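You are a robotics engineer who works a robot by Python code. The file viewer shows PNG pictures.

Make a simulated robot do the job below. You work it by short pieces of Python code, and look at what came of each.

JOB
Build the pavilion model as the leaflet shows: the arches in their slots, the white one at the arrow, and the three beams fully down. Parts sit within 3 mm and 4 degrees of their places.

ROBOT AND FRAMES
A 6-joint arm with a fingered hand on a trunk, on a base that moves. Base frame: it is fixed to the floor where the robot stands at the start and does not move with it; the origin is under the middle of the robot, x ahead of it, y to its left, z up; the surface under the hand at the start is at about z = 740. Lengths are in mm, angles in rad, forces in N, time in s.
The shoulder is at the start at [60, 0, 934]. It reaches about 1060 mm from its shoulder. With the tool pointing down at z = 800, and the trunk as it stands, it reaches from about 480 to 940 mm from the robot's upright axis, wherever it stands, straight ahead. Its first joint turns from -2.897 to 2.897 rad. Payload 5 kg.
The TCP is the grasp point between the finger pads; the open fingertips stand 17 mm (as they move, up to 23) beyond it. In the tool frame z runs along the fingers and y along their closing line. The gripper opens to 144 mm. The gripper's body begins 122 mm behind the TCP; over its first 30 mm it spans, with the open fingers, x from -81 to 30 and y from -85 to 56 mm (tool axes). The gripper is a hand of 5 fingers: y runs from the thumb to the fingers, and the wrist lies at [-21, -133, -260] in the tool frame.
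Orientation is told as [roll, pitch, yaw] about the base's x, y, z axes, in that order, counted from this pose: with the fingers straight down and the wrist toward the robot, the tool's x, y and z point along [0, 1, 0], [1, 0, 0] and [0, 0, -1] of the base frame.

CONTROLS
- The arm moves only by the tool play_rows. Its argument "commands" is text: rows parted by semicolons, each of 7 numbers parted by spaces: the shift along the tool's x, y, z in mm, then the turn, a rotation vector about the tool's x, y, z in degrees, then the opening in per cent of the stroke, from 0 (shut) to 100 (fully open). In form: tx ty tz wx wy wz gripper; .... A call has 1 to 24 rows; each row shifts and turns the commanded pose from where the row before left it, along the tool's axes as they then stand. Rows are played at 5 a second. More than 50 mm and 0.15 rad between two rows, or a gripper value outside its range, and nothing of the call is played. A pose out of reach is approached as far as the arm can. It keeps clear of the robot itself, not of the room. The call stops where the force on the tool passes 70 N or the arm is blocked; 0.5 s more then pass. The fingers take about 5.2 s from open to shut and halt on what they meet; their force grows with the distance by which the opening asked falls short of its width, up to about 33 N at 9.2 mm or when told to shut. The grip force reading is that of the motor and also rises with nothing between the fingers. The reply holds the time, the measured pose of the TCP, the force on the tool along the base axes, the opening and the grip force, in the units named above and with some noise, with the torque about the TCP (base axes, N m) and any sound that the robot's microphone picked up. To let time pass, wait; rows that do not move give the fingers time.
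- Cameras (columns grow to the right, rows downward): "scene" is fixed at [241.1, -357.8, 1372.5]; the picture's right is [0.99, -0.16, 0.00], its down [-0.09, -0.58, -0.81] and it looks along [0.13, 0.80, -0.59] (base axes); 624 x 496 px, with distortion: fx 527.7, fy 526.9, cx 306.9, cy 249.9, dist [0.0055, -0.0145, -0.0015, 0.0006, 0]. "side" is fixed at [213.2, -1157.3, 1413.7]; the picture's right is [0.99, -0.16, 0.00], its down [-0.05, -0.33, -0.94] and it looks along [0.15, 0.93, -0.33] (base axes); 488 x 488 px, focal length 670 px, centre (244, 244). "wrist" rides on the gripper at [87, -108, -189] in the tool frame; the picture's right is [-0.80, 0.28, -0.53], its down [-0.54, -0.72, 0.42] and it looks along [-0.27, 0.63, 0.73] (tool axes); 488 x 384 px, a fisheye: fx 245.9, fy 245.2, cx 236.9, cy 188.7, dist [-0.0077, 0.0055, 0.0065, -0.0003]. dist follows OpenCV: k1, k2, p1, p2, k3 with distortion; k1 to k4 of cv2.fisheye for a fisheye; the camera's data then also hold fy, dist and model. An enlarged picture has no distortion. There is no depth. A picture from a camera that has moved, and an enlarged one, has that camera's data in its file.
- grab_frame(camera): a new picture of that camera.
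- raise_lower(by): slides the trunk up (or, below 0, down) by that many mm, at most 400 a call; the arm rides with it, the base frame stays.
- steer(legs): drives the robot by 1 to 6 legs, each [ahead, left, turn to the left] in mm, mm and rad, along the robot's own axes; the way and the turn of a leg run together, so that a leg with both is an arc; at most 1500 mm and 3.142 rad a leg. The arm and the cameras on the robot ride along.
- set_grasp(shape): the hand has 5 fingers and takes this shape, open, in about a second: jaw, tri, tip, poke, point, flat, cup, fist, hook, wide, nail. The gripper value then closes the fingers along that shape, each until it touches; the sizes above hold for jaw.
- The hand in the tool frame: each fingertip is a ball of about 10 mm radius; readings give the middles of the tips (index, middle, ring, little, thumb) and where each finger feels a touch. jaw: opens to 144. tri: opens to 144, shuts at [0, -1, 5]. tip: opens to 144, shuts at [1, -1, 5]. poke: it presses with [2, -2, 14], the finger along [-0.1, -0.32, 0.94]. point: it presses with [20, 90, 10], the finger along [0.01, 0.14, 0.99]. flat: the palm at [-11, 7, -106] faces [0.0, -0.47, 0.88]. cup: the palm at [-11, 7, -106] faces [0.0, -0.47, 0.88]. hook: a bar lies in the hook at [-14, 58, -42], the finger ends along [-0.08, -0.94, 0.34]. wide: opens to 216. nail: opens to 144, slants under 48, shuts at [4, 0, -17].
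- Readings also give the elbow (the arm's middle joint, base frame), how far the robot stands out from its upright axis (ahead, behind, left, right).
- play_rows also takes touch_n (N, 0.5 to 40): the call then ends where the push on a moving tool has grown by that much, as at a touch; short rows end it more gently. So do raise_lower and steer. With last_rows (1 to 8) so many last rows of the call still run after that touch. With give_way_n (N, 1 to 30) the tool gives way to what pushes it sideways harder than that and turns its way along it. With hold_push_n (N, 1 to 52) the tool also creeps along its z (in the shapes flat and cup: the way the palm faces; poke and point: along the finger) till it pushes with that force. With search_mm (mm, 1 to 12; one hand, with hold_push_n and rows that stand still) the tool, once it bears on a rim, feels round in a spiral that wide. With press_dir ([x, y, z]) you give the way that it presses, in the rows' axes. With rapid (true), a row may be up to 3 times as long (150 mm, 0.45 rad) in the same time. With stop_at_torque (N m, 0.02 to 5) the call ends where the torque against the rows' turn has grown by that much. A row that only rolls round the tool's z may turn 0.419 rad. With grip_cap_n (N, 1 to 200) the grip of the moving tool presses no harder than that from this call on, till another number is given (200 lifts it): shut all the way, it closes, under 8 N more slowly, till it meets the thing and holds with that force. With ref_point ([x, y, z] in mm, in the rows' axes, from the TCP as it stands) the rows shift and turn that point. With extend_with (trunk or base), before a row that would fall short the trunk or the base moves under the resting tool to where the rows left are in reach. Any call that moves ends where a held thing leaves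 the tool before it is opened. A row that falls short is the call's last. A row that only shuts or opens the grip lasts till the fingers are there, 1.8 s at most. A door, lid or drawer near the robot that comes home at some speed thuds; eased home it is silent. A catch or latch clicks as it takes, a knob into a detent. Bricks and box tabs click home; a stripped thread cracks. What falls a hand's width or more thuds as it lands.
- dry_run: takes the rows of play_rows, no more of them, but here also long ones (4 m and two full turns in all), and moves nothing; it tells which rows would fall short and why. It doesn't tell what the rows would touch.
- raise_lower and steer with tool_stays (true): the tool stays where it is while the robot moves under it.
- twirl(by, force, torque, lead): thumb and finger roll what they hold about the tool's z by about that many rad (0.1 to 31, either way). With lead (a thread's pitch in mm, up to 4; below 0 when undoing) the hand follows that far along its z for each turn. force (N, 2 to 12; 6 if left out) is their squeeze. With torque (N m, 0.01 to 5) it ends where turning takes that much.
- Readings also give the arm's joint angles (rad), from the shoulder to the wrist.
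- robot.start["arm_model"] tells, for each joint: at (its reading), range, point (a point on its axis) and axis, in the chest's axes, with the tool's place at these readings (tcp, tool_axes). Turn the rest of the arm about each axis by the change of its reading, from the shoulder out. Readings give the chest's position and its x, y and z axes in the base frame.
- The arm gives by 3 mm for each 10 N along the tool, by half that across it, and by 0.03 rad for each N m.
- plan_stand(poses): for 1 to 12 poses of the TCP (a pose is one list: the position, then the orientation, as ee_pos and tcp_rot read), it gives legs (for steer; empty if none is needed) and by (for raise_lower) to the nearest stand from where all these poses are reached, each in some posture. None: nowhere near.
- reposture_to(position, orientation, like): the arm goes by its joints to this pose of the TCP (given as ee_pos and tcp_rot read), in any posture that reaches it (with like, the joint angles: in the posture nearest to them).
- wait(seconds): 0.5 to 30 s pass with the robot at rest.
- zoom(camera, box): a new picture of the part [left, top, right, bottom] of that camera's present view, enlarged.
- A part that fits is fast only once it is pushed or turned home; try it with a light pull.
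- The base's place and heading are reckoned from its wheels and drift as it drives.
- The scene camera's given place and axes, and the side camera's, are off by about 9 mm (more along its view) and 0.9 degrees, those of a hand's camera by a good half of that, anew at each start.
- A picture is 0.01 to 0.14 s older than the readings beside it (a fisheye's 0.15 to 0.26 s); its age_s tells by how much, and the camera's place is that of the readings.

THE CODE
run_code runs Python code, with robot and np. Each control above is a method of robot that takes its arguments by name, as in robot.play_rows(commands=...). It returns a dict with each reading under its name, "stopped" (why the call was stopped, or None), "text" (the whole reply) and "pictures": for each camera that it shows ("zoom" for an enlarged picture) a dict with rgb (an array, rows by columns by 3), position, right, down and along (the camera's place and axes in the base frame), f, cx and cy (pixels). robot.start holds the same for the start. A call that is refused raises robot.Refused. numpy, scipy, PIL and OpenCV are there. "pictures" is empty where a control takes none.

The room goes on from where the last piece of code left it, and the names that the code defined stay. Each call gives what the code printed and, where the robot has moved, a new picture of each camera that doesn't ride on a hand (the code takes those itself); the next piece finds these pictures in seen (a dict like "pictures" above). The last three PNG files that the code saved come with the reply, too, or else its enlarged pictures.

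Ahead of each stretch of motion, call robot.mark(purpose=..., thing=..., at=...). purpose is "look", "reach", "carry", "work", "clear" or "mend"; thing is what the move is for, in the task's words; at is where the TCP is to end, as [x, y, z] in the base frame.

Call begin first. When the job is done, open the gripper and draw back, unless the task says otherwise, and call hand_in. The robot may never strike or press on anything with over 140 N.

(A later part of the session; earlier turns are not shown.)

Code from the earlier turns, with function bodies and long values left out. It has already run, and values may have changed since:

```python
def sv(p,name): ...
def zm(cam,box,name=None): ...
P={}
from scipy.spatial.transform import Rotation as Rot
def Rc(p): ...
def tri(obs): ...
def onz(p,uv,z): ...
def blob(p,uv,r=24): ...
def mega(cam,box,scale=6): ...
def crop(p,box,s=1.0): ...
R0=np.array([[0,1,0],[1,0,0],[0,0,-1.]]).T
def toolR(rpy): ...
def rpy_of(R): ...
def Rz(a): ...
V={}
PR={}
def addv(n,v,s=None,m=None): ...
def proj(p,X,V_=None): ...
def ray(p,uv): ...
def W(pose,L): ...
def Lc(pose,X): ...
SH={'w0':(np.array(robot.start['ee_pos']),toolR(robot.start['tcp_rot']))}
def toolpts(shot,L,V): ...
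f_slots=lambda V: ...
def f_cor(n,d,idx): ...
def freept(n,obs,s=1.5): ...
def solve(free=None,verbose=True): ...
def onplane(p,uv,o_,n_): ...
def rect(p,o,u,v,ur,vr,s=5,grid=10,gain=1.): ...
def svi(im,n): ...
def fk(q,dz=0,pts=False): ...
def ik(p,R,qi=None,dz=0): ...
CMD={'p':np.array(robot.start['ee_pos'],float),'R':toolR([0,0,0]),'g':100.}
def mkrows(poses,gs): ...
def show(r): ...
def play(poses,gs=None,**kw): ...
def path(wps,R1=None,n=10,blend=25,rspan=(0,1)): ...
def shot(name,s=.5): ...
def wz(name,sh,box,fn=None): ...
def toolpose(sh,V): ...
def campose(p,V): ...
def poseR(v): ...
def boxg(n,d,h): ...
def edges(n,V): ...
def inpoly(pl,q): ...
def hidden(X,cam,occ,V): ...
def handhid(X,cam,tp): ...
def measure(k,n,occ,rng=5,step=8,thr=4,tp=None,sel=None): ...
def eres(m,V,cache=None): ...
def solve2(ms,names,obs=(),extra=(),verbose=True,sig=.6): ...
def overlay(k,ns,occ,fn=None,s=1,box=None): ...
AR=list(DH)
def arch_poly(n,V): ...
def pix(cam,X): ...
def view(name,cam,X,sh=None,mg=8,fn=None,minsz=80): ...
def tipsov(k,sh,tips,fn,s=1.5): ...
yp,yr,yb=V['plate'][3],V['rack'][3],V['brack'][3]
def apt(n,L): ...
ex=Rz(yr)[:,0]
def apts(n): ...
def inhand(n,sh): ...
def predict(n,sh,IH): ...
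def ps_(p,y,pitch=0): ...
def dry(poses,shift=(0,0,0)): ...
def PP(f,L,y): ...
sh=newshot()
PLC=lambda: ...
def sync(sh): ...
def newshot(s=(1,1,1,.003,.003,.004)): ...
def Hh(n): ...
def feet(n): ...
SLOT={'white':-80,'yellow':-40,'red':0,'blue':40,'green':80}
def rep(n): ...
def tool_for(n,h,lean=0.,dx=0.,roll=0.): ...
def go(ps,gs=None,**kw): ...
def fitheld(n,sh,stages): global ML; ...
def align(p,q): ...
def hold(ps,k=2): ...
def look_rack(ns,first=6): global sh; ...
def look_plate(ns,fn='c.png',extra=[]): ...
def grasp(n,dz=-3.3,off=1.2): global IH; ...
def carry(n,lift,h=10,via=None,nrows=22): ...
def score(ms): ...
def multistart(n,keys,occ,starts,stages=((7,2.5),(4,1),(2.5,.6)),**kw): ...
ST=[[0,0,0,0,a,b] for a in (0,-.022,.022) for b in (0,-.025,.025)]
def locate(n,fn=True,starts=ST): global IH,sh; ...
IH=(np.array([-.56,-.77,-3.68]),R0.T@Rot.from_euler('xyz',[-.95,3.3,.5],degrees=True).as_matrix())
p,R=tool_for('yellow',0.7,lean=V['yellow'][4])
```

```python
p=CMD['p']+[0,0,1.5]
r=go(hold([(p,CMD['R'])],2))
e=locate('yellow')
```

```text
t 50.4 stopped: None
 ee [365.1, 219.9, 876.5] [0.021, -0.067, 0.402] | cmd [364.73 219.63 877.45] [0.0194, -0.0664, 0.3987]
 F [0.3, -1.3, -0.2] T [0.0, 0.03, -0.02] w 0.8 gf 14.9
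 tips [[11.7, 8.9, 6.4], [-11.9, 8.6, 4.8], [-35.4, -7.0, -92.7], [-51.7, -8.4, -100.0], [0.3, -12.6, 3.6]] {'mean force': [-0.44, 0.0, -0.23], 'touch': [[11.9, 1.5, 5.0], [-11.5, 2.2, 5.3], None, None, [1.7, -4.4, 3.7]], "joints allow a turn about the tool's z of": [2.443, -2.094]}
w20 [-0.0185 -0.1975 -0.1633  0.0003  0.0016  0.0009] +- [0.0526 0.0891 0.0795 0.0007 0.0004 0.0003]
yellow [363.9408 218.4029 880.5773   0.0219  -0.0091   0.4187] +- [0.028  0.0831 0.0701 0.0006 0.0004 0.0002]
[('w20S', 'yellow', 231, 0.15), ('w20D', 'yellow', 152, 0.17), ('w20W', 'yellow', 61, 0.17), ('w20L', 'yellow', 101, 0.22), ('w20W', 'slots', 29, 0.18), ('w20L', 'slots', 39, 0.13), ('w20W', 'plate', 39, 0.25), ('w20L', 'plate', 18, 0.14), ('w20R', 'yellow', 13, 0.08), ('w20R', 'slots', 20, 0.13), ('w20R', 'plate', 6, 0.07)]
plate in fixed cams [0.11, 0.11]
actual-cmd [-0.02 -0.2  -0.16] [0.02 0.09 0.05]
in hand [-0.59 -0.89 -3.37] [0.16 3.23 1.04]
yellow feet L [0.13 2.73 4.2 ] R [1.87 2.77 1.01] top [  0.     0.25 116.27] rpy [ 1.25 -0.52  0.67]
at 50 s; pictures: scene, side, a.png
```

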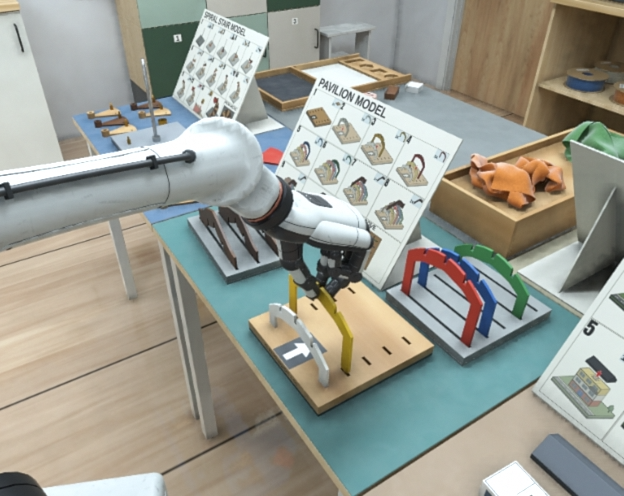

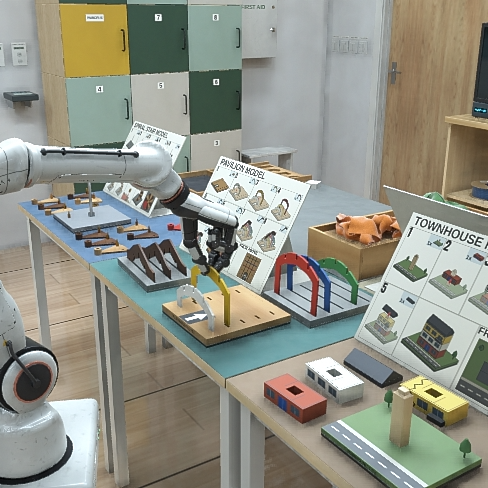

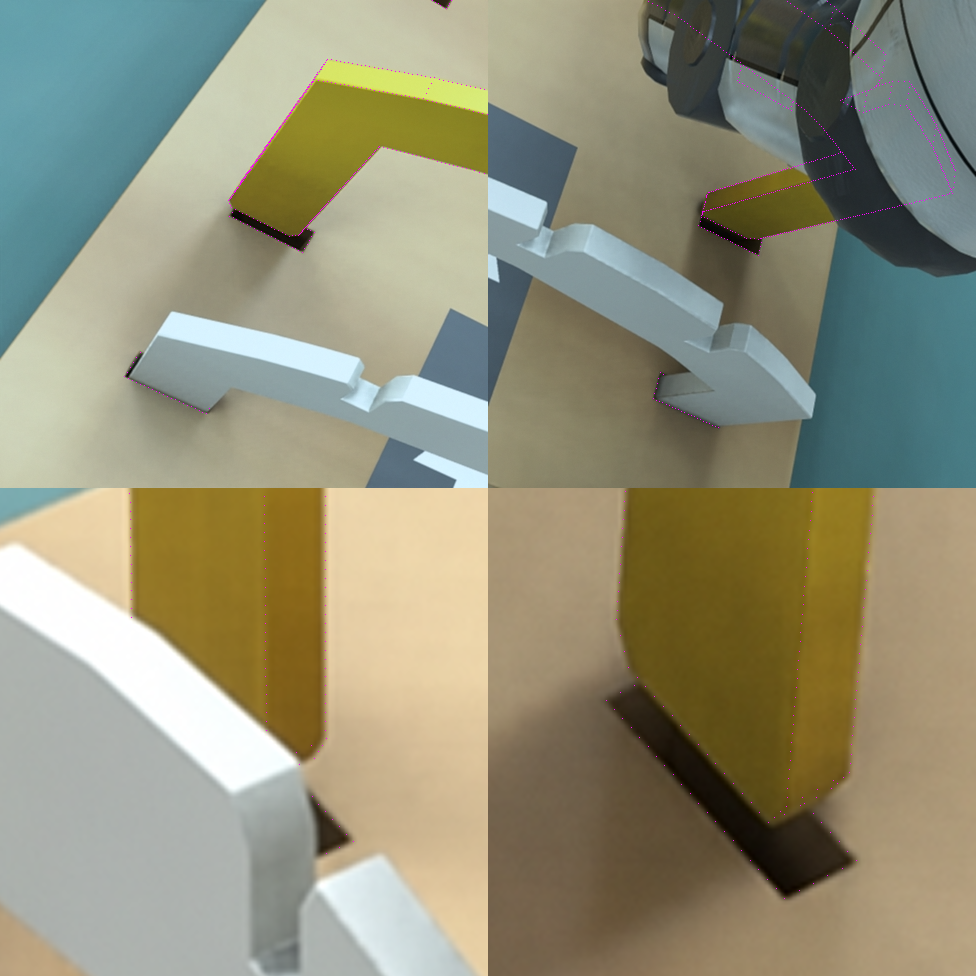

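```python
p,R=tool_for('yellow',2.2,lean=V['yellow'][4]*.5)
r=go(hold(path([p],R,n=2)))
e=locate('yellow')
```

```text
t 51.3 stopped: None
 ee [364.7, 220.2, 876.4] [0.0, -0.066, 0.383] | cmd [364.36 218.92 876.89] [-0.0017, -0.061, 0.389]
 F [-0.6, 0.4, 0.0] T [-0.02, 0.03, -0.01] w 1.1 gf 15.0
 tips [[11.7, 7.6, 6.5], [-11.9, 8.6, 4.8], [-35.4, -7.0, -92.7], [-51.7, -8.4, -100.0], [0.3, -12.6, 3.6]] {'mean force': [-0.09, 0.04, -0.06], 'touch': [[12.0, 1.1, 5.1], [-11.3, 2.1, 5.4], None, None, [0.6, -4.0, 4.2]], "joints allow a turn about the tool's z of": [2.443, -2.269]}
w21 [-0.4805 -0.5336  0.2983  0.0019 -0.002  -0.0068] +- [0.0537 0.0874 0.0791 0.0007 0.0005 0.0003]
yellow [363.118  217.4691 880.6178   0.0019  -0.0001   0.3994] +- [0.0272 0.0791 0.067  0.0006 0.0004 0.0002]
[('w21S', 'yellow', 234, 0.16), ('w21D', 'yellow', 150, 0.17), ('w21W', 'yellow', 62, 0.15), ('w21L', 'yellow', 98, 0.26), ('w21W', 'slots', 26, 0.21), ('w21L', 'slots', 42, 0.12), ('w21W', 'plate', 39, 0.24), ('w21L', 'plate', 18, 0.19), ('w21R', 'yellow', 14, 0.19), ('w21R', 'slots', 7, 0.15), ('w21R', 'plate', 5, 0.06)]
plate in fixed cams [0.12, 0.1]
actual-cmd [-0.48 -0.53  0.3 ] [ 0.11 -0.11 -0.39]
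in hand [-0.57 -0.83 -3.49] [0.22 3.63 0.99]
yellow feet L [-0.56 -0.06  2.75] R [-1.66 -0.06  2.47] top [ -1.12  -0.28 116.31] rpy [ 0.11 -0.01 -0.43]
at 51 s; pictures: scene, side, a.png
```

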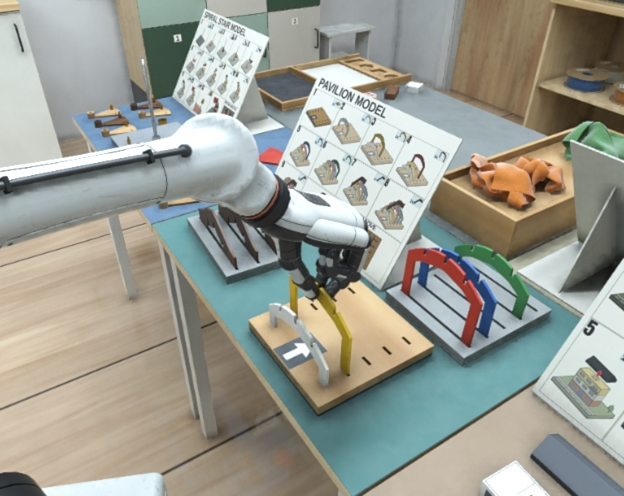

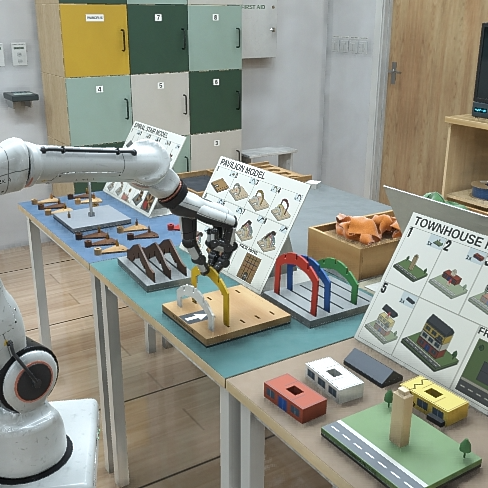

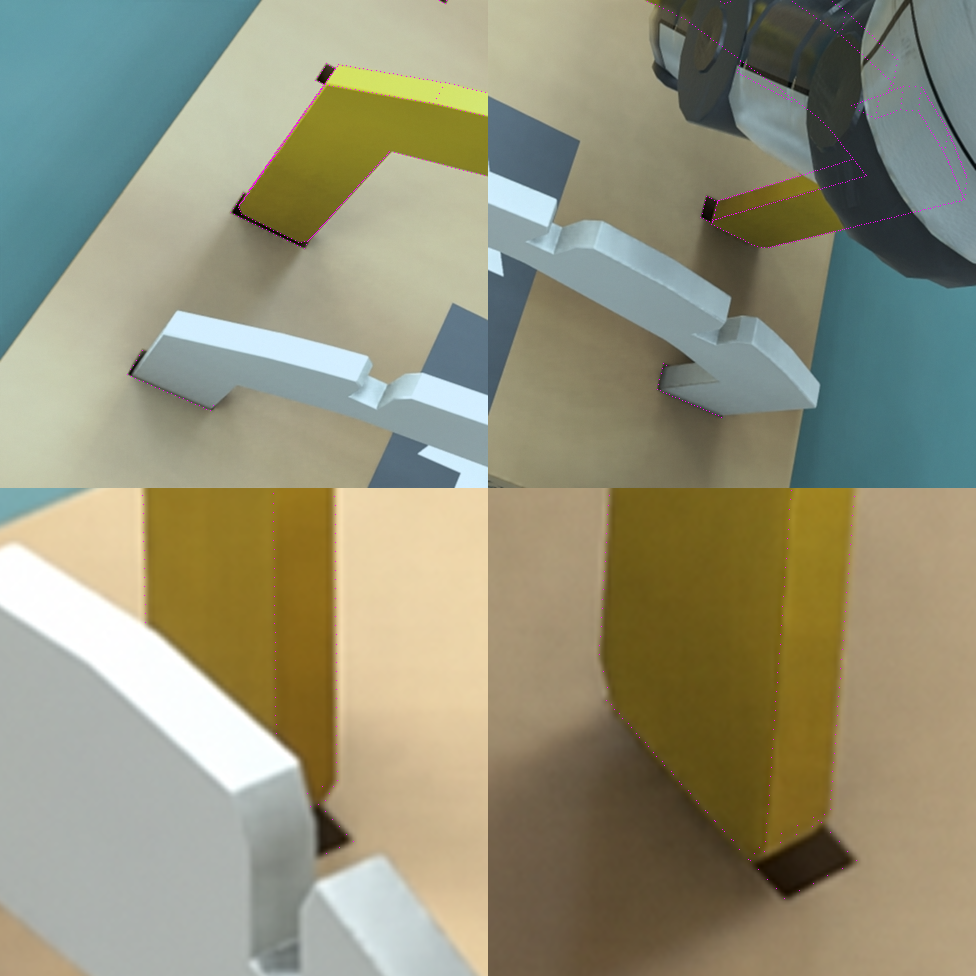

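```python
def tool_feet(n,xl,xr,h,lean=None,roll=None,y=0.):
    lean=V[n][4] if lean is None else lean;roll=V[n][3] if roll is None else roll
    Ra=Rot.from_euler('xyz',[roll,lean,V['plate'][3]+(xr-xl)/146]).as_matrix();o=W(V['plate'],[SLOT[n]+(xl+xr)/2,y,h])[0]+Ra@[0,0,Hh(n)]
    R=Ra@IH[1].T;return o-R@IH[0],R
n='yellow'
ps=[tool_feet(n,-.56,-1.66,1.0),tool_feet(n,-.5,-1.6,0)]+[tool_feet(n,-.5+1.3*u,-1.6+2.4*u,-.15-.7*u) for u in np.linspace(0,1,7)[1:]]
r=go(hold(ps),touch_n=3)
e=locate(n)
```

```text
t 53.5 stopped: None
 ee [364.8, 219.0, 873.5] [0.001, -0.064, 0.394] | cmd [365.6  219.21 873.73] [-0.0007, -0.0635, 0.3898]
 F [-0.5, 0.2, -0.3] T [-0.02, 0.01, 0.0] w 0.4 gf 14.6
 tips [[12.5, 9.6, 6.2], [-13.9, 9.0, 5.2], [-35.4, -7.0, -92.7], [-51.7, -8.4, -100.0], [0.3, -12.6, 3.6]] {'mean force': [0.01, -0.17, -0.4], 'touch': [[12.1, 1.4, 5.5], [-12.8, 2.1, 5.6], None, None, [1.4, -3.3, 3.7]], "joints allow a turn about the tool's z of": [2.443, -2.269]}
w22 [-0.5715 -0.3749  0.2744 -0.0023  0.0011 -0.0007] +- [0.0618 0.0908 0.079  0.0007 0.0005 0.0004]
yellow [364.1712 218.0558 877.1241  -0.0065  -0.0001   0.3935] +- [0.0343 0.0909 0.0852 0.0008 0.0005 0.0002]
[('w22S', 'yellow', 228, 0.15), ('w22D', 'yellow', 145, 0.19), ('w22W', 'yellow', 60, 0.25), ('w22L', 'yellow', 91, 0.2), ('w22W', 'slots', 26, 0.16), ('w22L', 'slots', 42, 0.06), ('w22W', 'plate', 39, 0.19), ('w22L', 'plate', 17, 0.25), ('w22R', 'yellow', 3, 0.6), ('w22R', 'slots', 6, 0.13), ('w22R', 'plate', 5, 0.09)]
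plate in fixed cams [0.22, 0.1]
actual-cmd [-0.57 -0.37  0.27] [-0.13  0.06 -0.04]
in hand [-0.4  -0.9  -3.18] [-0.22  3.52  0.25]
yellow feet L [ 1.06 -0.91 -1.35] R [-0.91 -0.89 -0.4 ] top [  0.08  -0.16 112.81] rpy [-0.37 -0.01 -0.77]
at 54 s; pictures: scene, side, a.png
```

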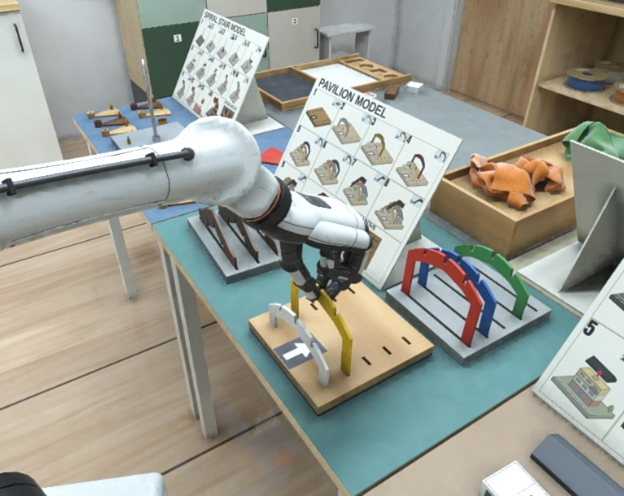

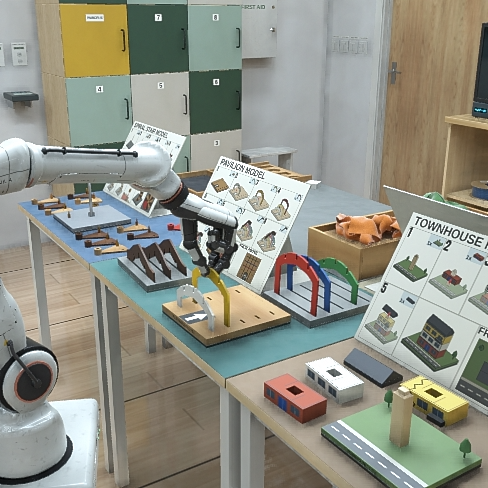

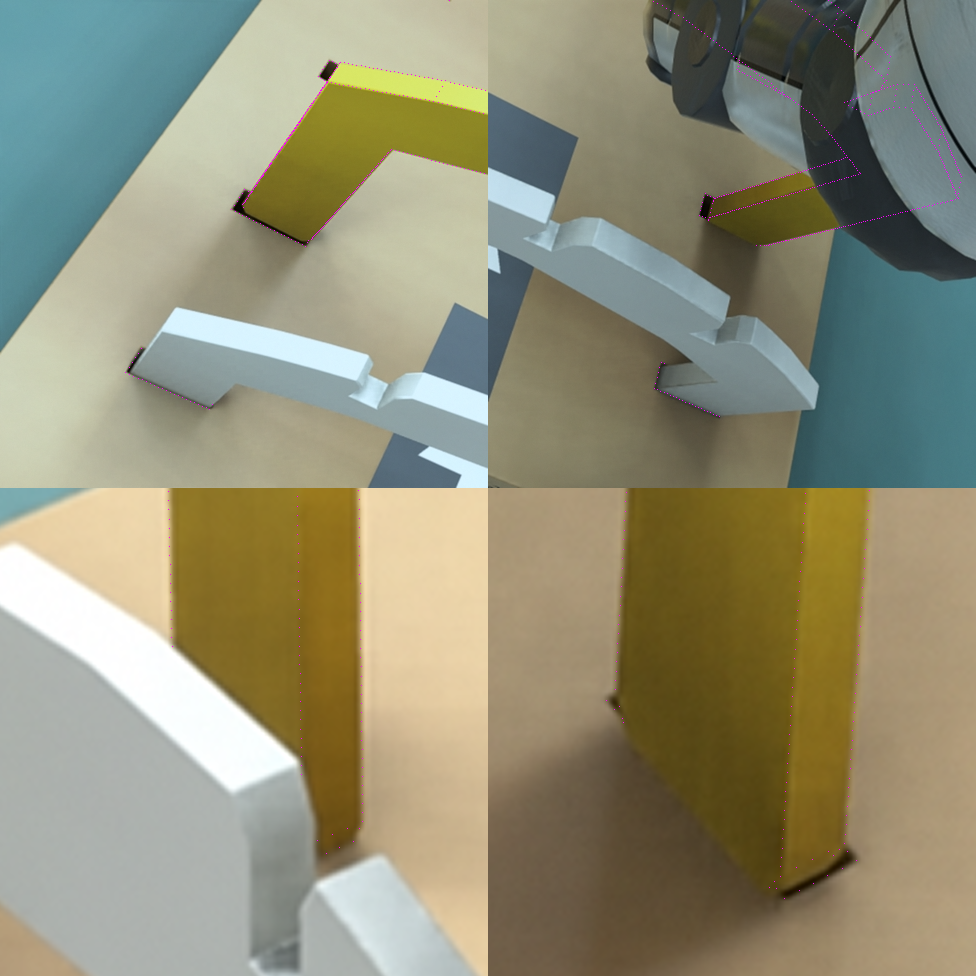

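```python
def seat(n,hs=(-2.5,-4.5,-7.5,-10.5,-13,-14.5,-15.5,-16.2,-16.6),lean=0.):
    ps=[tool_for(n,h,lean=lean) for h in hs]
    r=go(hold(ps,2),touch_n=4)
    if r['stopped']: CMD['p']=np.array(r['ee_pos'])+[-.3,-.8,0]
    return r
r=seat(n);e=locate(n)
```

```text
t 55.9 stopped: None
 ee [366.4, 219.7, 859.0] [0.001, -0.064, 0.407] | cmd [364.88 218.98 858.28] [0.0041, -0.0615, 0.4023]
 F [0.5, -0.9, 2.8] T [0.01, 0.01, -0.01] w 0.2 gf 15.4
 tips [[12.5, 9.6, 6.2], [-13.9, 9.0, 5.2], [-35.4, -7.0, -92.7], [-51.7, -8.4, -100.0], [0.3, -12.6, 3.6]] {'mean force': [0.68, -1.25, 2.97], 'touch': [[12.3, 1.2, 4.7], [-13.3, 1.1, 4.7], None, None, [0.7, -3.9, 4.4]], "joints allow a turn about the tool's z of": [3.665, -2.269]}
w23 [ 0.5525  0.4328  0.5973 -0.0043 -0.0043  0.0041] +- [0.0644 0.0758 0.0733 0.0007 0.0006 0.0004]
yellow [364.5209 218.4103 862.4164  -0.002    0.0037   0.4059] +- [0.0376 0.0843 0.0831 0.0008 0.0006 0.0002]
[('w23S', 'yellow', 199, 0.15), ('w23D', 'yellow', 127, 0.17), ('w23W', 'yellow', 54, 0.16), ('w23L', 'yellow', 85, 0.24), ('w23W', 'slots', 36, 0.2), ('w23L', 'slots', 60, 0.28), ('w23W', 'plate', 41, 0.37), ('w23L', 'plate', 17, 0.22), ('w23R', 'slots', 18, 0.53), ('w23R', 'plate', 4, 0.34)]
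plate in fixed cams [0.49, 0.08]
actual-cmd [0.55 0.43 0.6 ] [-0.25 -0.24  0.23]
in hand [-0.56 -1.01 -3.61] [-0.03  3.86 -0.04]
yellow feet L [  0.19  -0.2  -15.74] R [  0.04  -0.2  -15.44] top [ 0.54  0.03 98.1 ] rpy [-0.12  0.21 -0.06]
at 56 s; pictures: scene, side, a.png
```

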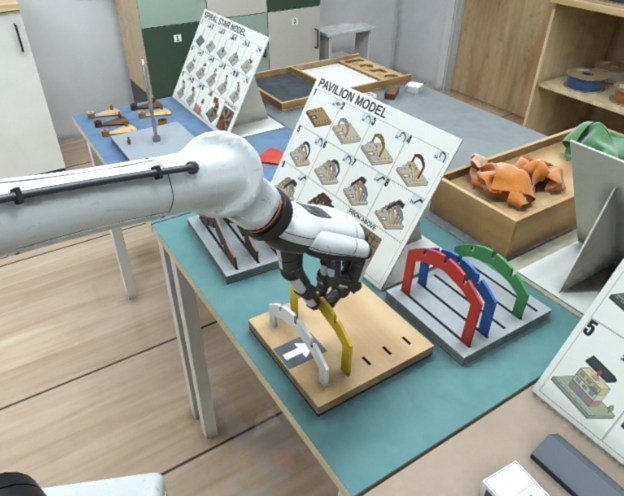

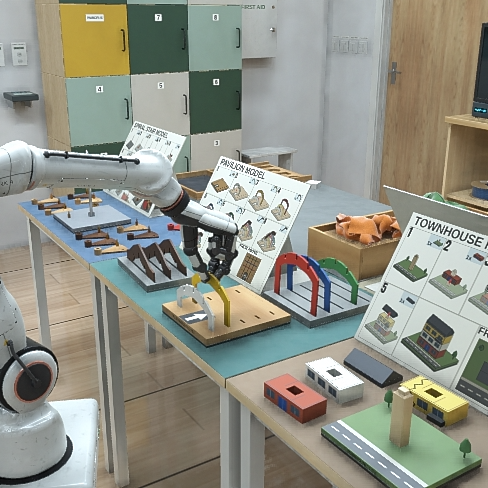

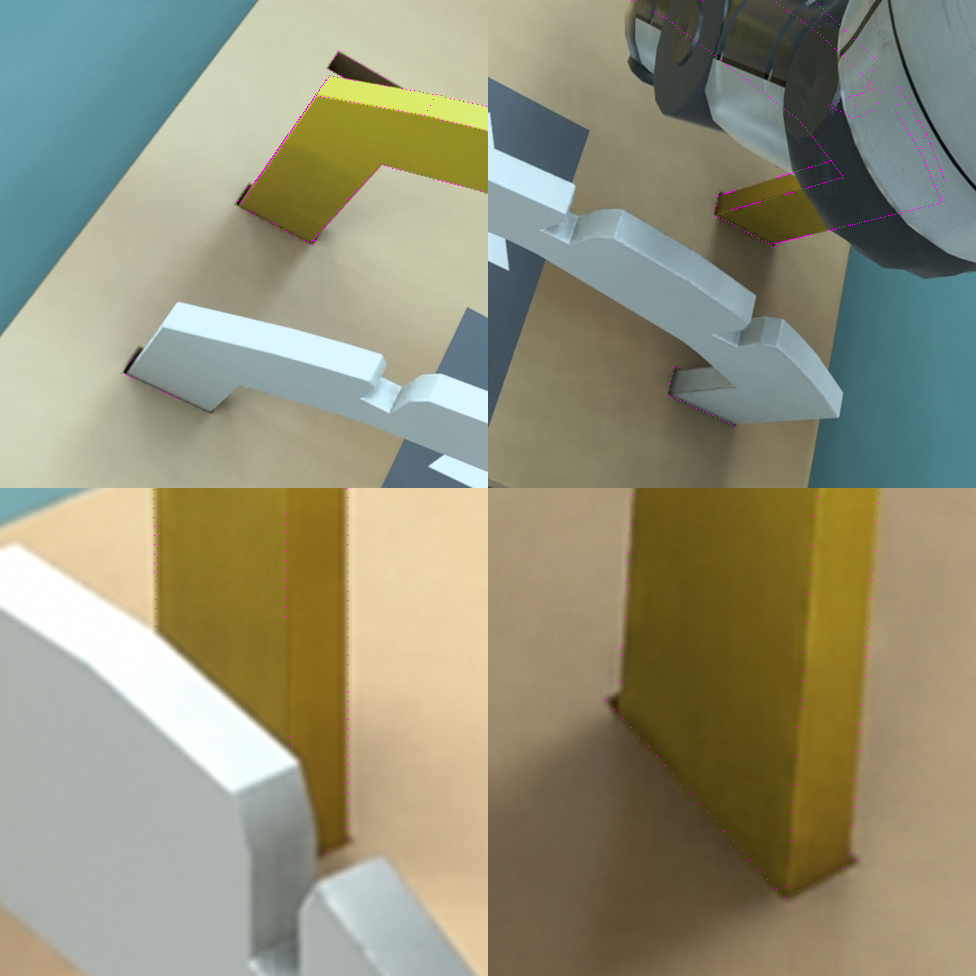

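```python
def release_to(n,m,zc,nrows=18,dx=0.,op=10):
    robot.mark(purpose='clear',thing=n+' arch',at=(CMD['p']+[0,0,30]).tolist())
    r=go([(CMD['p'],CMD['R'])],op)
    g=apt(m,[0,0,-3]);ov=g+[0,0,32]+dx*ex
    robot.mark(purpose='reach',thing=m+' arch',at=g.tolist())
    p0=CMD['p'].copy();a=np.r_[p0[:2],zc];b=np.r_[ov[:2],zc]
    return go(hold(path([a,b,ov],toolR([0,0,yr]),n=nrows,blend=40,rspan=(.15,.9)),2),10)
r=release_to('yellow','red',935,nrows=16,dx=-2.5)
look_plate(['white','yellow'])
look_rack(['red','blue','green'])
```

```text
t 57.4 stopped: None
 ee [364.7, 221.6, 856.6] [-0.002, -0.062, 0.407] | cmd [365.43 219.41 858.88] [-0.0016, -0.0637, 0.4067]
 F [0.2, -0.1, -0.1] T [-0.01, 0.0, -0.02] w 14.1 gf 0.0
 tips [[12.4, 17.1, 6.3], [-11.4, 17.0, 5.3], [-35.1, -10.4, -81.1], [-51.8, -11.3, -91.3], [0.0, -18.0, 3.7]] {'mean force': [0.22, -0.25, 1.12], "joints allow a turn about the tool's z of": [3.665, -2.269]}
t 61.8 stopped: None
 ee [568.7, 250.6, 911.2] [0.004, 0.0, 0.399] | cmd [570.13 250.1  912.44] [0.0, -0.0, 0.3943]
 F [-0.5, 0.0, 0.5] T [-0.02, -0.03, 0.0] w 14.1 gf 0.0
 tips [[12.4, 17.1, 6.3], [-11.4, 17.0, 5.3], [-34.6, -10.3, -79.3], [-52.6, -11.0, -88.1], [0.0, -18.0, 3.7]] {'mean force': [0.1, 0.05, -0.02], "joints allow a turn about the tool's z of": [1.571, -1.396]}
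[('L24S', 'white', 175, 0.21), ('L24S', 'yellow', 211, 0.14), ('L24D', 'white', 109, 0.25), ('L24D', 'yellow', 116, 0.18), ('L24S', 'plate', 133, 0.16)]
white feet L [  0.01  -0.37 -15.39] R [  0.13  -0.37 -15.7 ] top [-0.14 -0.56 74.15] rpy [ 0.12 -0.14  0.05]
yellow feet L [ -0.02  -0.29 -15.66] R [ -0.05  -0.29 -15.45] top [-0.04 -0.12 98.14] rpy [-0.08 -0.   -0.01]
[('w25S', 'red', 246, 0.18), ('w25S', 'blue', 179, 0.16), ('w25S', 'green', 153, 0.13), ('w25S', 'rack', 140, 0.2), ('w25D', 'red', 178, 0.17), ('w25D', 'blue', 123, 0.16), ('w25D', 'green', 97, 0.15), ('w25D', 'rack', 101, 0.05), ('w25W', 'red', 73, 0.14), ('w25W', 'blue', 44, 0.12), ('w25W', 'green', 38, 0.09), ('w25W', 'rack', 81, 0.03)]
red [[-74.42   0.07 123.03]] [-0.03  2.4  -0.03]
blue [[-42.71   0.09 111.15]] [-0.05 -1.21 -0.02]
green [[43.32  0.04 87.08]] [-0.07  1.88 -0.04]
actual-cmd [ 1.33 -0.34 -2.19] [0.05 0.11 0.2 ]
tcp in rack [[-76.28  -0.89 149.95]]
at 62 s; pictures: scene, side, c.png, a.png, b.png
```

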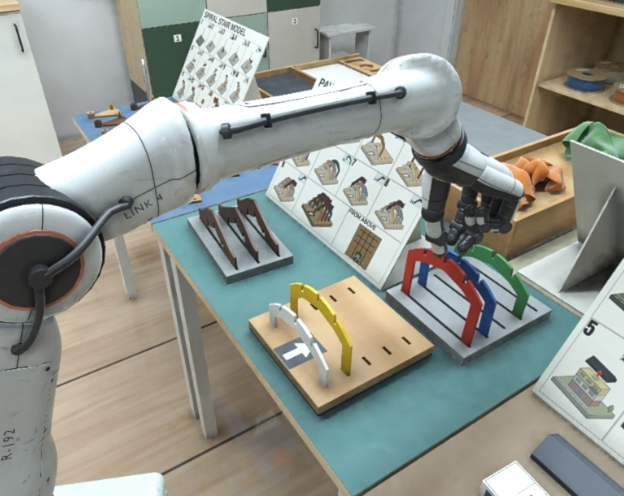

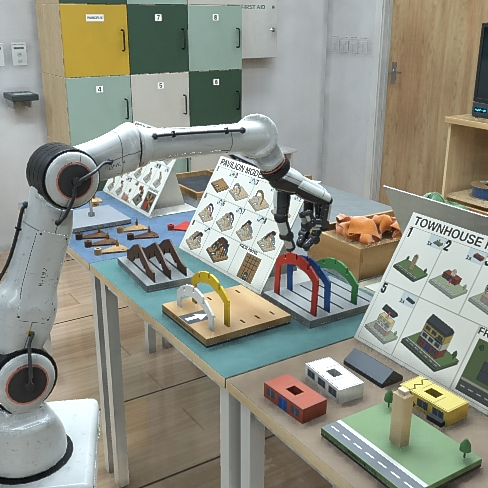

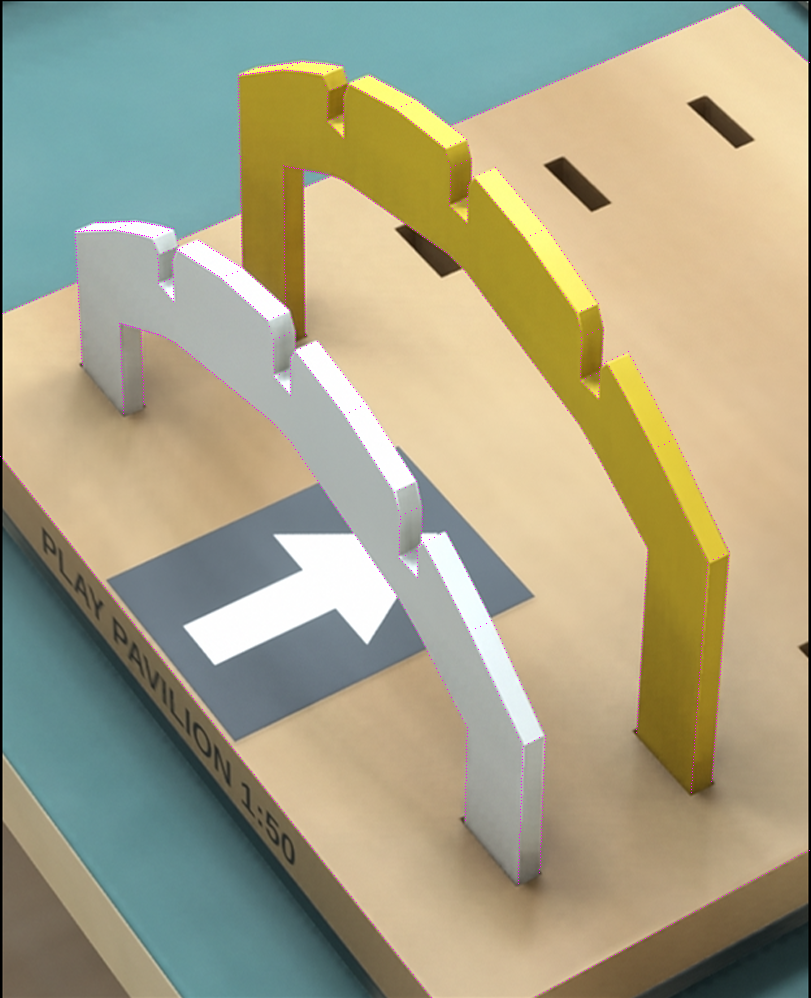

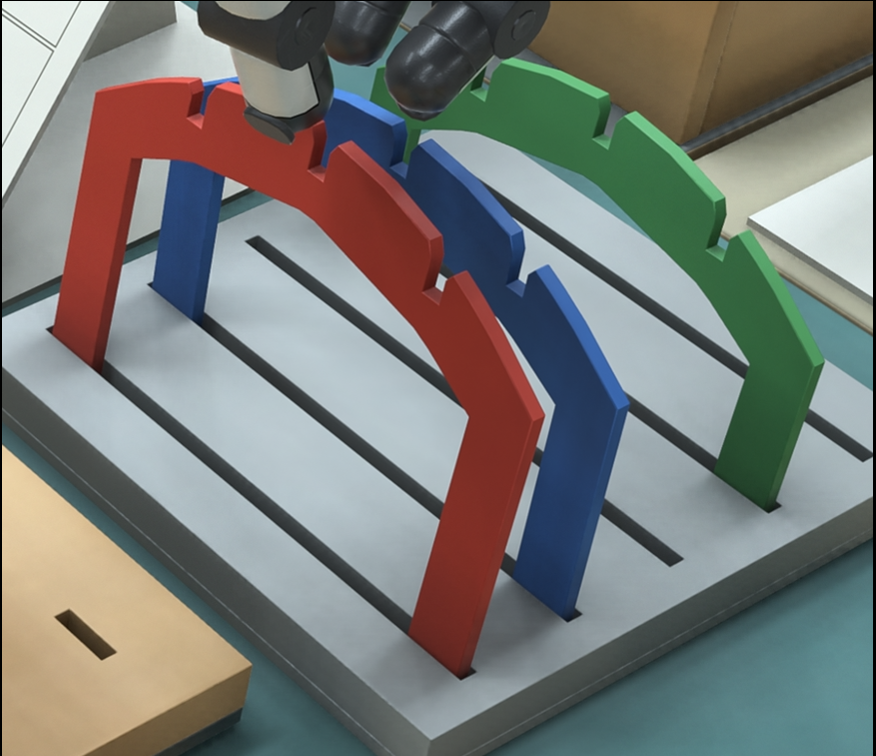

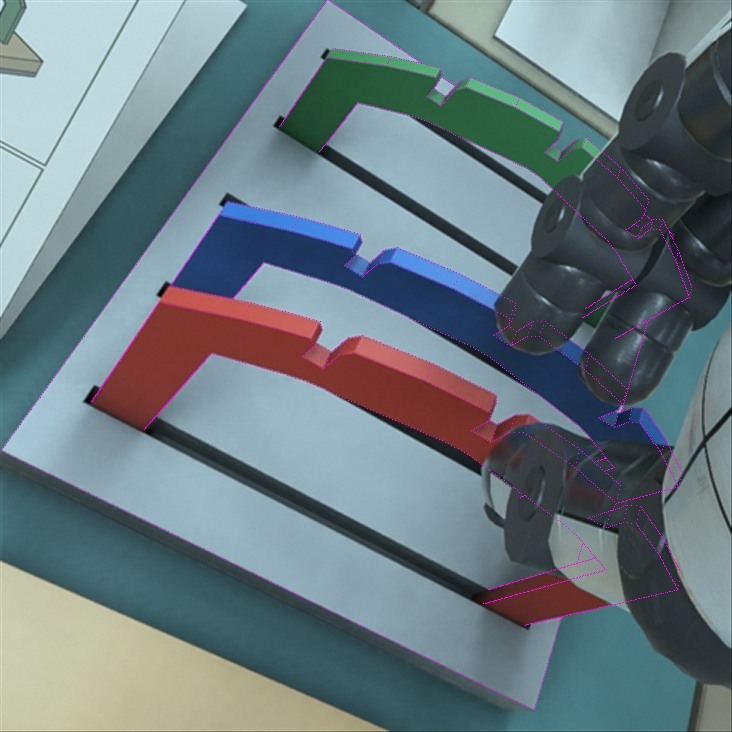

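```python
def grasp(n,ap=(1.2,-3.3),gp=(0,-3.3)):
    g=apt(n,[gp[0],0,gp[1]]);a=apt(n,[ap[0],0,ap[1]]);robot.mark(purpose='reach',thing=n+' arch',at=g.tolist())
    r=go(path([a+[0,0,20],a],toolR([0,0,yr-.005]),n=8,blend=8),10,touch_n=4)
    if r['stopped']: raise RuntimeError('touch')
    r=go(hold(path([g],n=3),2),0,grip_cap_n=15)
    assert r['gripper_force']>10 and sum(t is not None for t in r.get('touch',[]))>=3
    return r
r=grasp('red',ap=(-3,-2.7),gp=(-1,-3.6))
look_rack(['red','blue'],first=9)
```

```text
t 63.8 stopped: None
 ee [567.0, 251.6, 881.5] [0.003, 0.003, 0.392] | cmd [569.94 250.15 880.75] [0.0, -0.0, 0.3893]
 F [0.2, -0.4, 0.1] T [-0.02, 0.01, -0.01] w 14.1 gf 0.0
 tips [[12.4, 17.1, 6.3], [-11.4, 17.0, 5.3], [-34.6, -10.3, -79.3], [-52.6, -11.0, -88.1], [0.0, -18.0, 3.7]] {"joints allow a turn about the tool's z of": [1.571, -1.571]}
t 66.0 stopped: None
 ee [570.0, 250.6, 880.4] [0.005, 0.003, 0.39] | cmd [571.75 250.91 879.77] [0.0, -0.0, 0.3893]
 F [0.6, -0.2, 0.2] T [0.03, 0.0, -0.05] w 2.0 gf 15.0
 tips [[12.3, 8.2, 4.9], [-12.6, 9.0, 5.1], [-35.6, -8.0, -92.2], [-52.4, -8.4, -100.5], [-0.1, -12.4, 3.9]] {'mean force': [-0.01, 0.12, 1.23], 'touch': [[11.4, 1.3, 5.3], [-13.4, 0.9, 4.8], None, None, [0.3, -4.7, 4.3]], "joints allow a turn about the tool's z of": [1.571, -1.571]}
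[('w26S', 'red', 223, 0.17), ('w26S', 'blue', 154, 0.15), ('w26S', 'rack', 110, 0.22), ('w26D', 'red', 164, 0.19), ('w26D', 'blue', 116, 0.15), ('w26D', 'rack', 81, 0.09), ('w26W', 'red', 71, 0.12), ('w26W', 'blue', 44, 0.11), ('w26W', 'rack', 66, 0.04)]
red [[-78.17  -0.7  123.14]] [-0.01  0.78  0.2 ]
blue [[-42.83   0.05 111.28]] [-0.07 -1.24 -0.02]
actual-cmd [-0.78 -0.78  0.76] [ 0.05  0.27 -0.05]
tcp in rack [[-76.59  -0.35 120.24]]
at 66 s; pictures: scene, side, a.png, b.png
```

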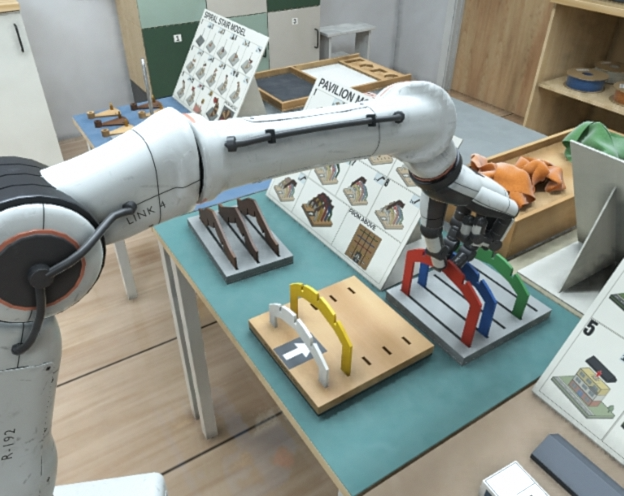

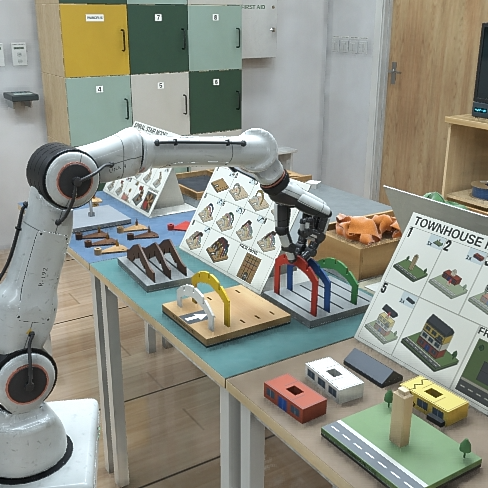

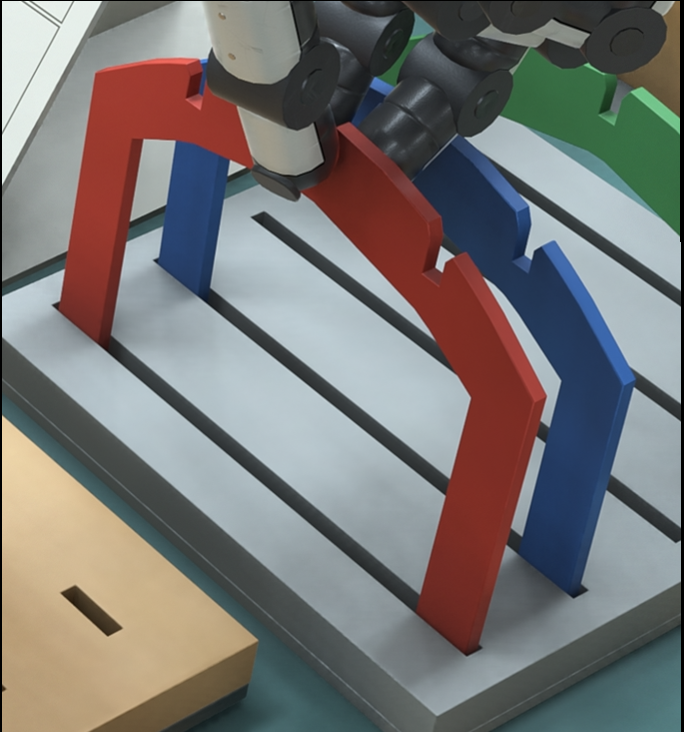

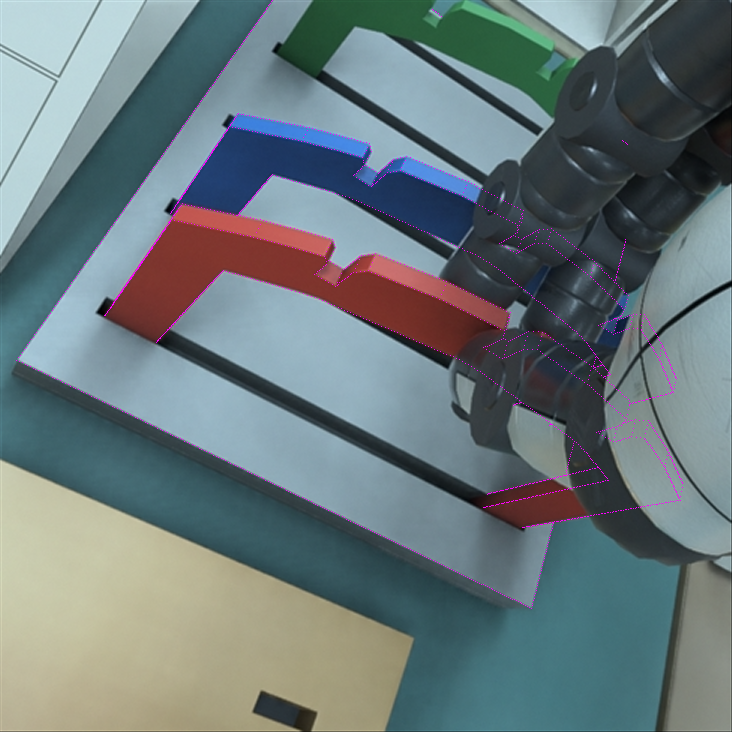

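```python
n='red'
IH=(inhand(n,sh)[0],R0.T@Rot.from_euler('xyz',[0,3,.6],degrees=True).as_matrix())
r=carry(n,55,h=9,via=[-130,5,0],nrows=14)
e=locate(n)
```

```text
t 67.4 stopped: None
 ee [570.6, 251.2, 897.9] [0.003, 0.002, 0.392] | cmd [571.33 250.28 898.53] [0.0027, 0.004, 0.3884]
 F [0.2, 0.4, -0.2] T [0.02, 0.02, -0.02] w 2.2 gf 15.4
 tips [[12.3, 8.2, 4.9], [-12.6, 9.0, 5.1], [-35.0, -6.9, -93.3], [-52.4, -8.4, -100.5], [-0.1, -12.4, 3.9]] {'touch': [[11.9, 1.2, 5.7], [-13.3, 1.3, 5.0], None, None, [0.1, -3.3, 4.1]], "joints allow a turn about the tool's z of": [1.571, -1.571]}
t 71.2 stopped: None
 ee [401.2, 235.3, 906.2] [0.002, -0.054, 0.4] | cmd [402.24 235.   908.2 ] [0.0005, -0.0524, 0.3965]
 F [-0.6, -0.1, -0.6] T [-0.03, 0.01, 0.03] w 2.2 gf 14.9
 tips [[12.3, 8.2, 4.9], [-12.6, 9.0, 5.1], [-35.0, -6.9, -93.3], [-52.4, -8.4, -100.5], [-0.1, -12.4, 3.9]] {'mean force': [-0.18, -0.08, -0.14], 'touch': [[11.7, 0.6, 5.4], [-12.9, 0.9, 5.3], None, None, [0.0, -4.0, 4.2]], "joints allow a turn about the tool's z of": [2.094, -2.094]}
w27 [-1.2646 -0.0331  0.149   0.0034  0.0051  0.0003] +- [0.057  0.0974 0.0789 0.0006 0.0004 0.0003]
red [400.1202 234.5806 910.0029  -0.0118  -0.0274   0.4203] +- [0.0287 0.0828 0.0635 0.0005 0.0004 0.0002]
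[('w27S', 'red', 273, 0.2), ('w27D', 'red', 196, 0.22), ('w27W', 'red', 61, 0.19), ('w27L', 'red', 92, 0.4), ('w27W', 'slots', 31, 0.35), ('w27L', 'slots', 41, 0.37), ('w27W', 'plate', 47, 0.12), ('w27L', 'plate', 23, 0.27), ('w27R', 'red', 3, 2.8), ('w27R', 'slots', 31, 0.06), ('w27R', 'plate', 9, 0.36)]
plate in fixed cams [0.09, 0.08]
actual-cmd [-1.26 -0.03  0.15] [0.19 0.29 0.02]
in hand [-0.02 -0.86 -1.7 ] [-0.93  1.24  1.36]
red feet L [ 2.47 -0.79  7.2 ] R [ 4.38 -0.77  8.92] top [ -0.37   0.79 145.69] rpy [-0.67 -1.57  0.77]
at 71 s; pictures: scene, side, a.png
```

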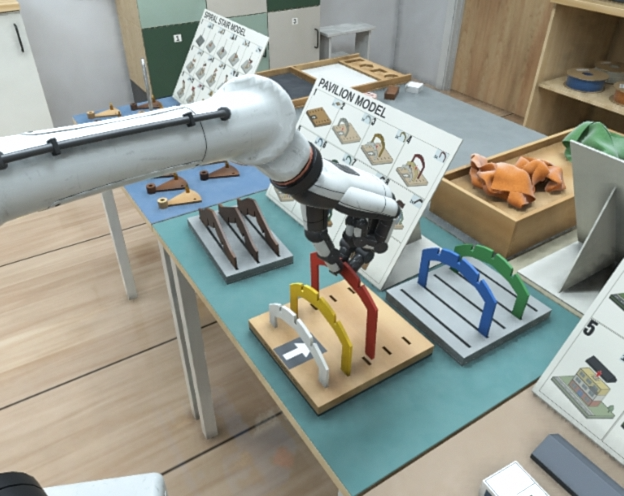

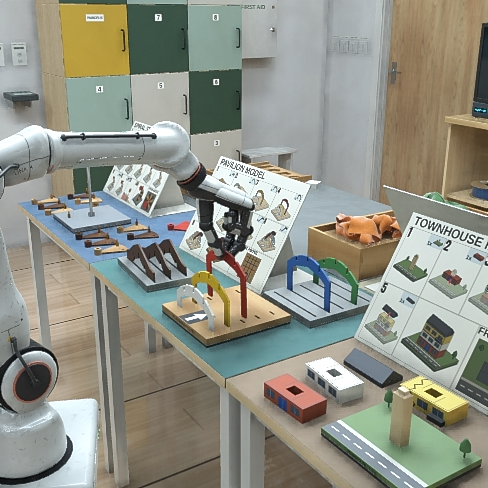

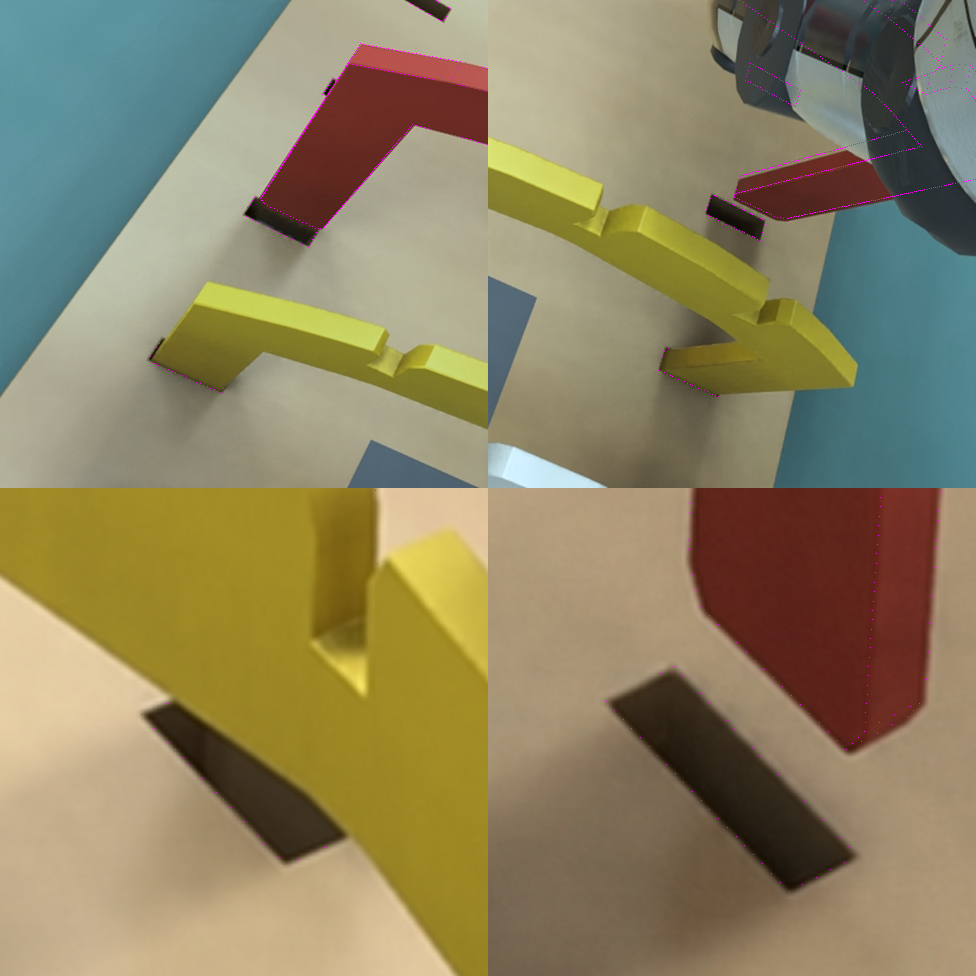

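```python
p,R=tool_for(n,2.6)
r=go(hold(path([p],R,n=4,rspan=(0,.8))))
e=locate(n)
```

```text
t 72.5 stopped: None
 ee [402.8, 237.4, 903.4] [0.014, -0.034, 0.38] | cmd [401.58 234.38 902.92] [0.0168, -0.0212, 0.3829]
 F [-0.3, -0.2, -0.5] T [-0.02, 0.0, -0.01] w 2.2 gf 15.1
 tips [[12.3, 8.2, 4.9], [-12.6, 9.0, 5.1], [-35.0, -6.9, -93.3], [-52.4, -8.4, -100.5], [-0.1, -12.4, 3.9]] {'mean force': [-0.22, 0.08, -0.36], 'touch': [[12.2, 1.0, 5.7], [-12.9, 1.6, 4.7], None, None, [0.1, -4.6, 4.0]], "joints allow a turn about the tool's z of": [2.094, -2.094]}
w28 [ 1.0962  1.2003 -0.8619  0.0015 -0.0106 -0.0039] +- [0.0494 0.089  0.0778 0.0006 0.0003 0.0003]
red [401.4071 234.7887 904.9702   0.0004  -0.0066   0.4022] +- [0.0276 0.0845 0.0656 0.0005 0.0003 0.0002]
[('w28S', 'red', 273, 0.19), ('w28D', 'red', 190, 0.22), ('w28W', 'red', 65, 0.15), ('w28L', 'red', 101, 0.21), ('w28W', 'slots', 29, 0.42), ('w28L', 'slots', 41, 0.3), ('w28W', 'plate', 48, 0.23), ('w28L', 'plate', 23, 0.14), ('w28R', 'red', 14, 0.8), ('w28R', 'slots', 19, 0.06), ('w28R', 'plate', 7, 0.05)]
plate in fixed cams [0.1, 0.07]
actual-cmd [ 1.1   1.2  -0.86] [ 0.08 -0.61 -0.22]
in hand [-0.23 -1.38 -2.96] [-0.75  1.45  1.3 ]
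red feet L [2.15 0.51 2.99] R [1.46 0.51 2.94] top [  0.89   0.47 140.66] rpy [ 0.02 -0.38 -0.27]
at 73 s; pictures: scene, side, a.png
```

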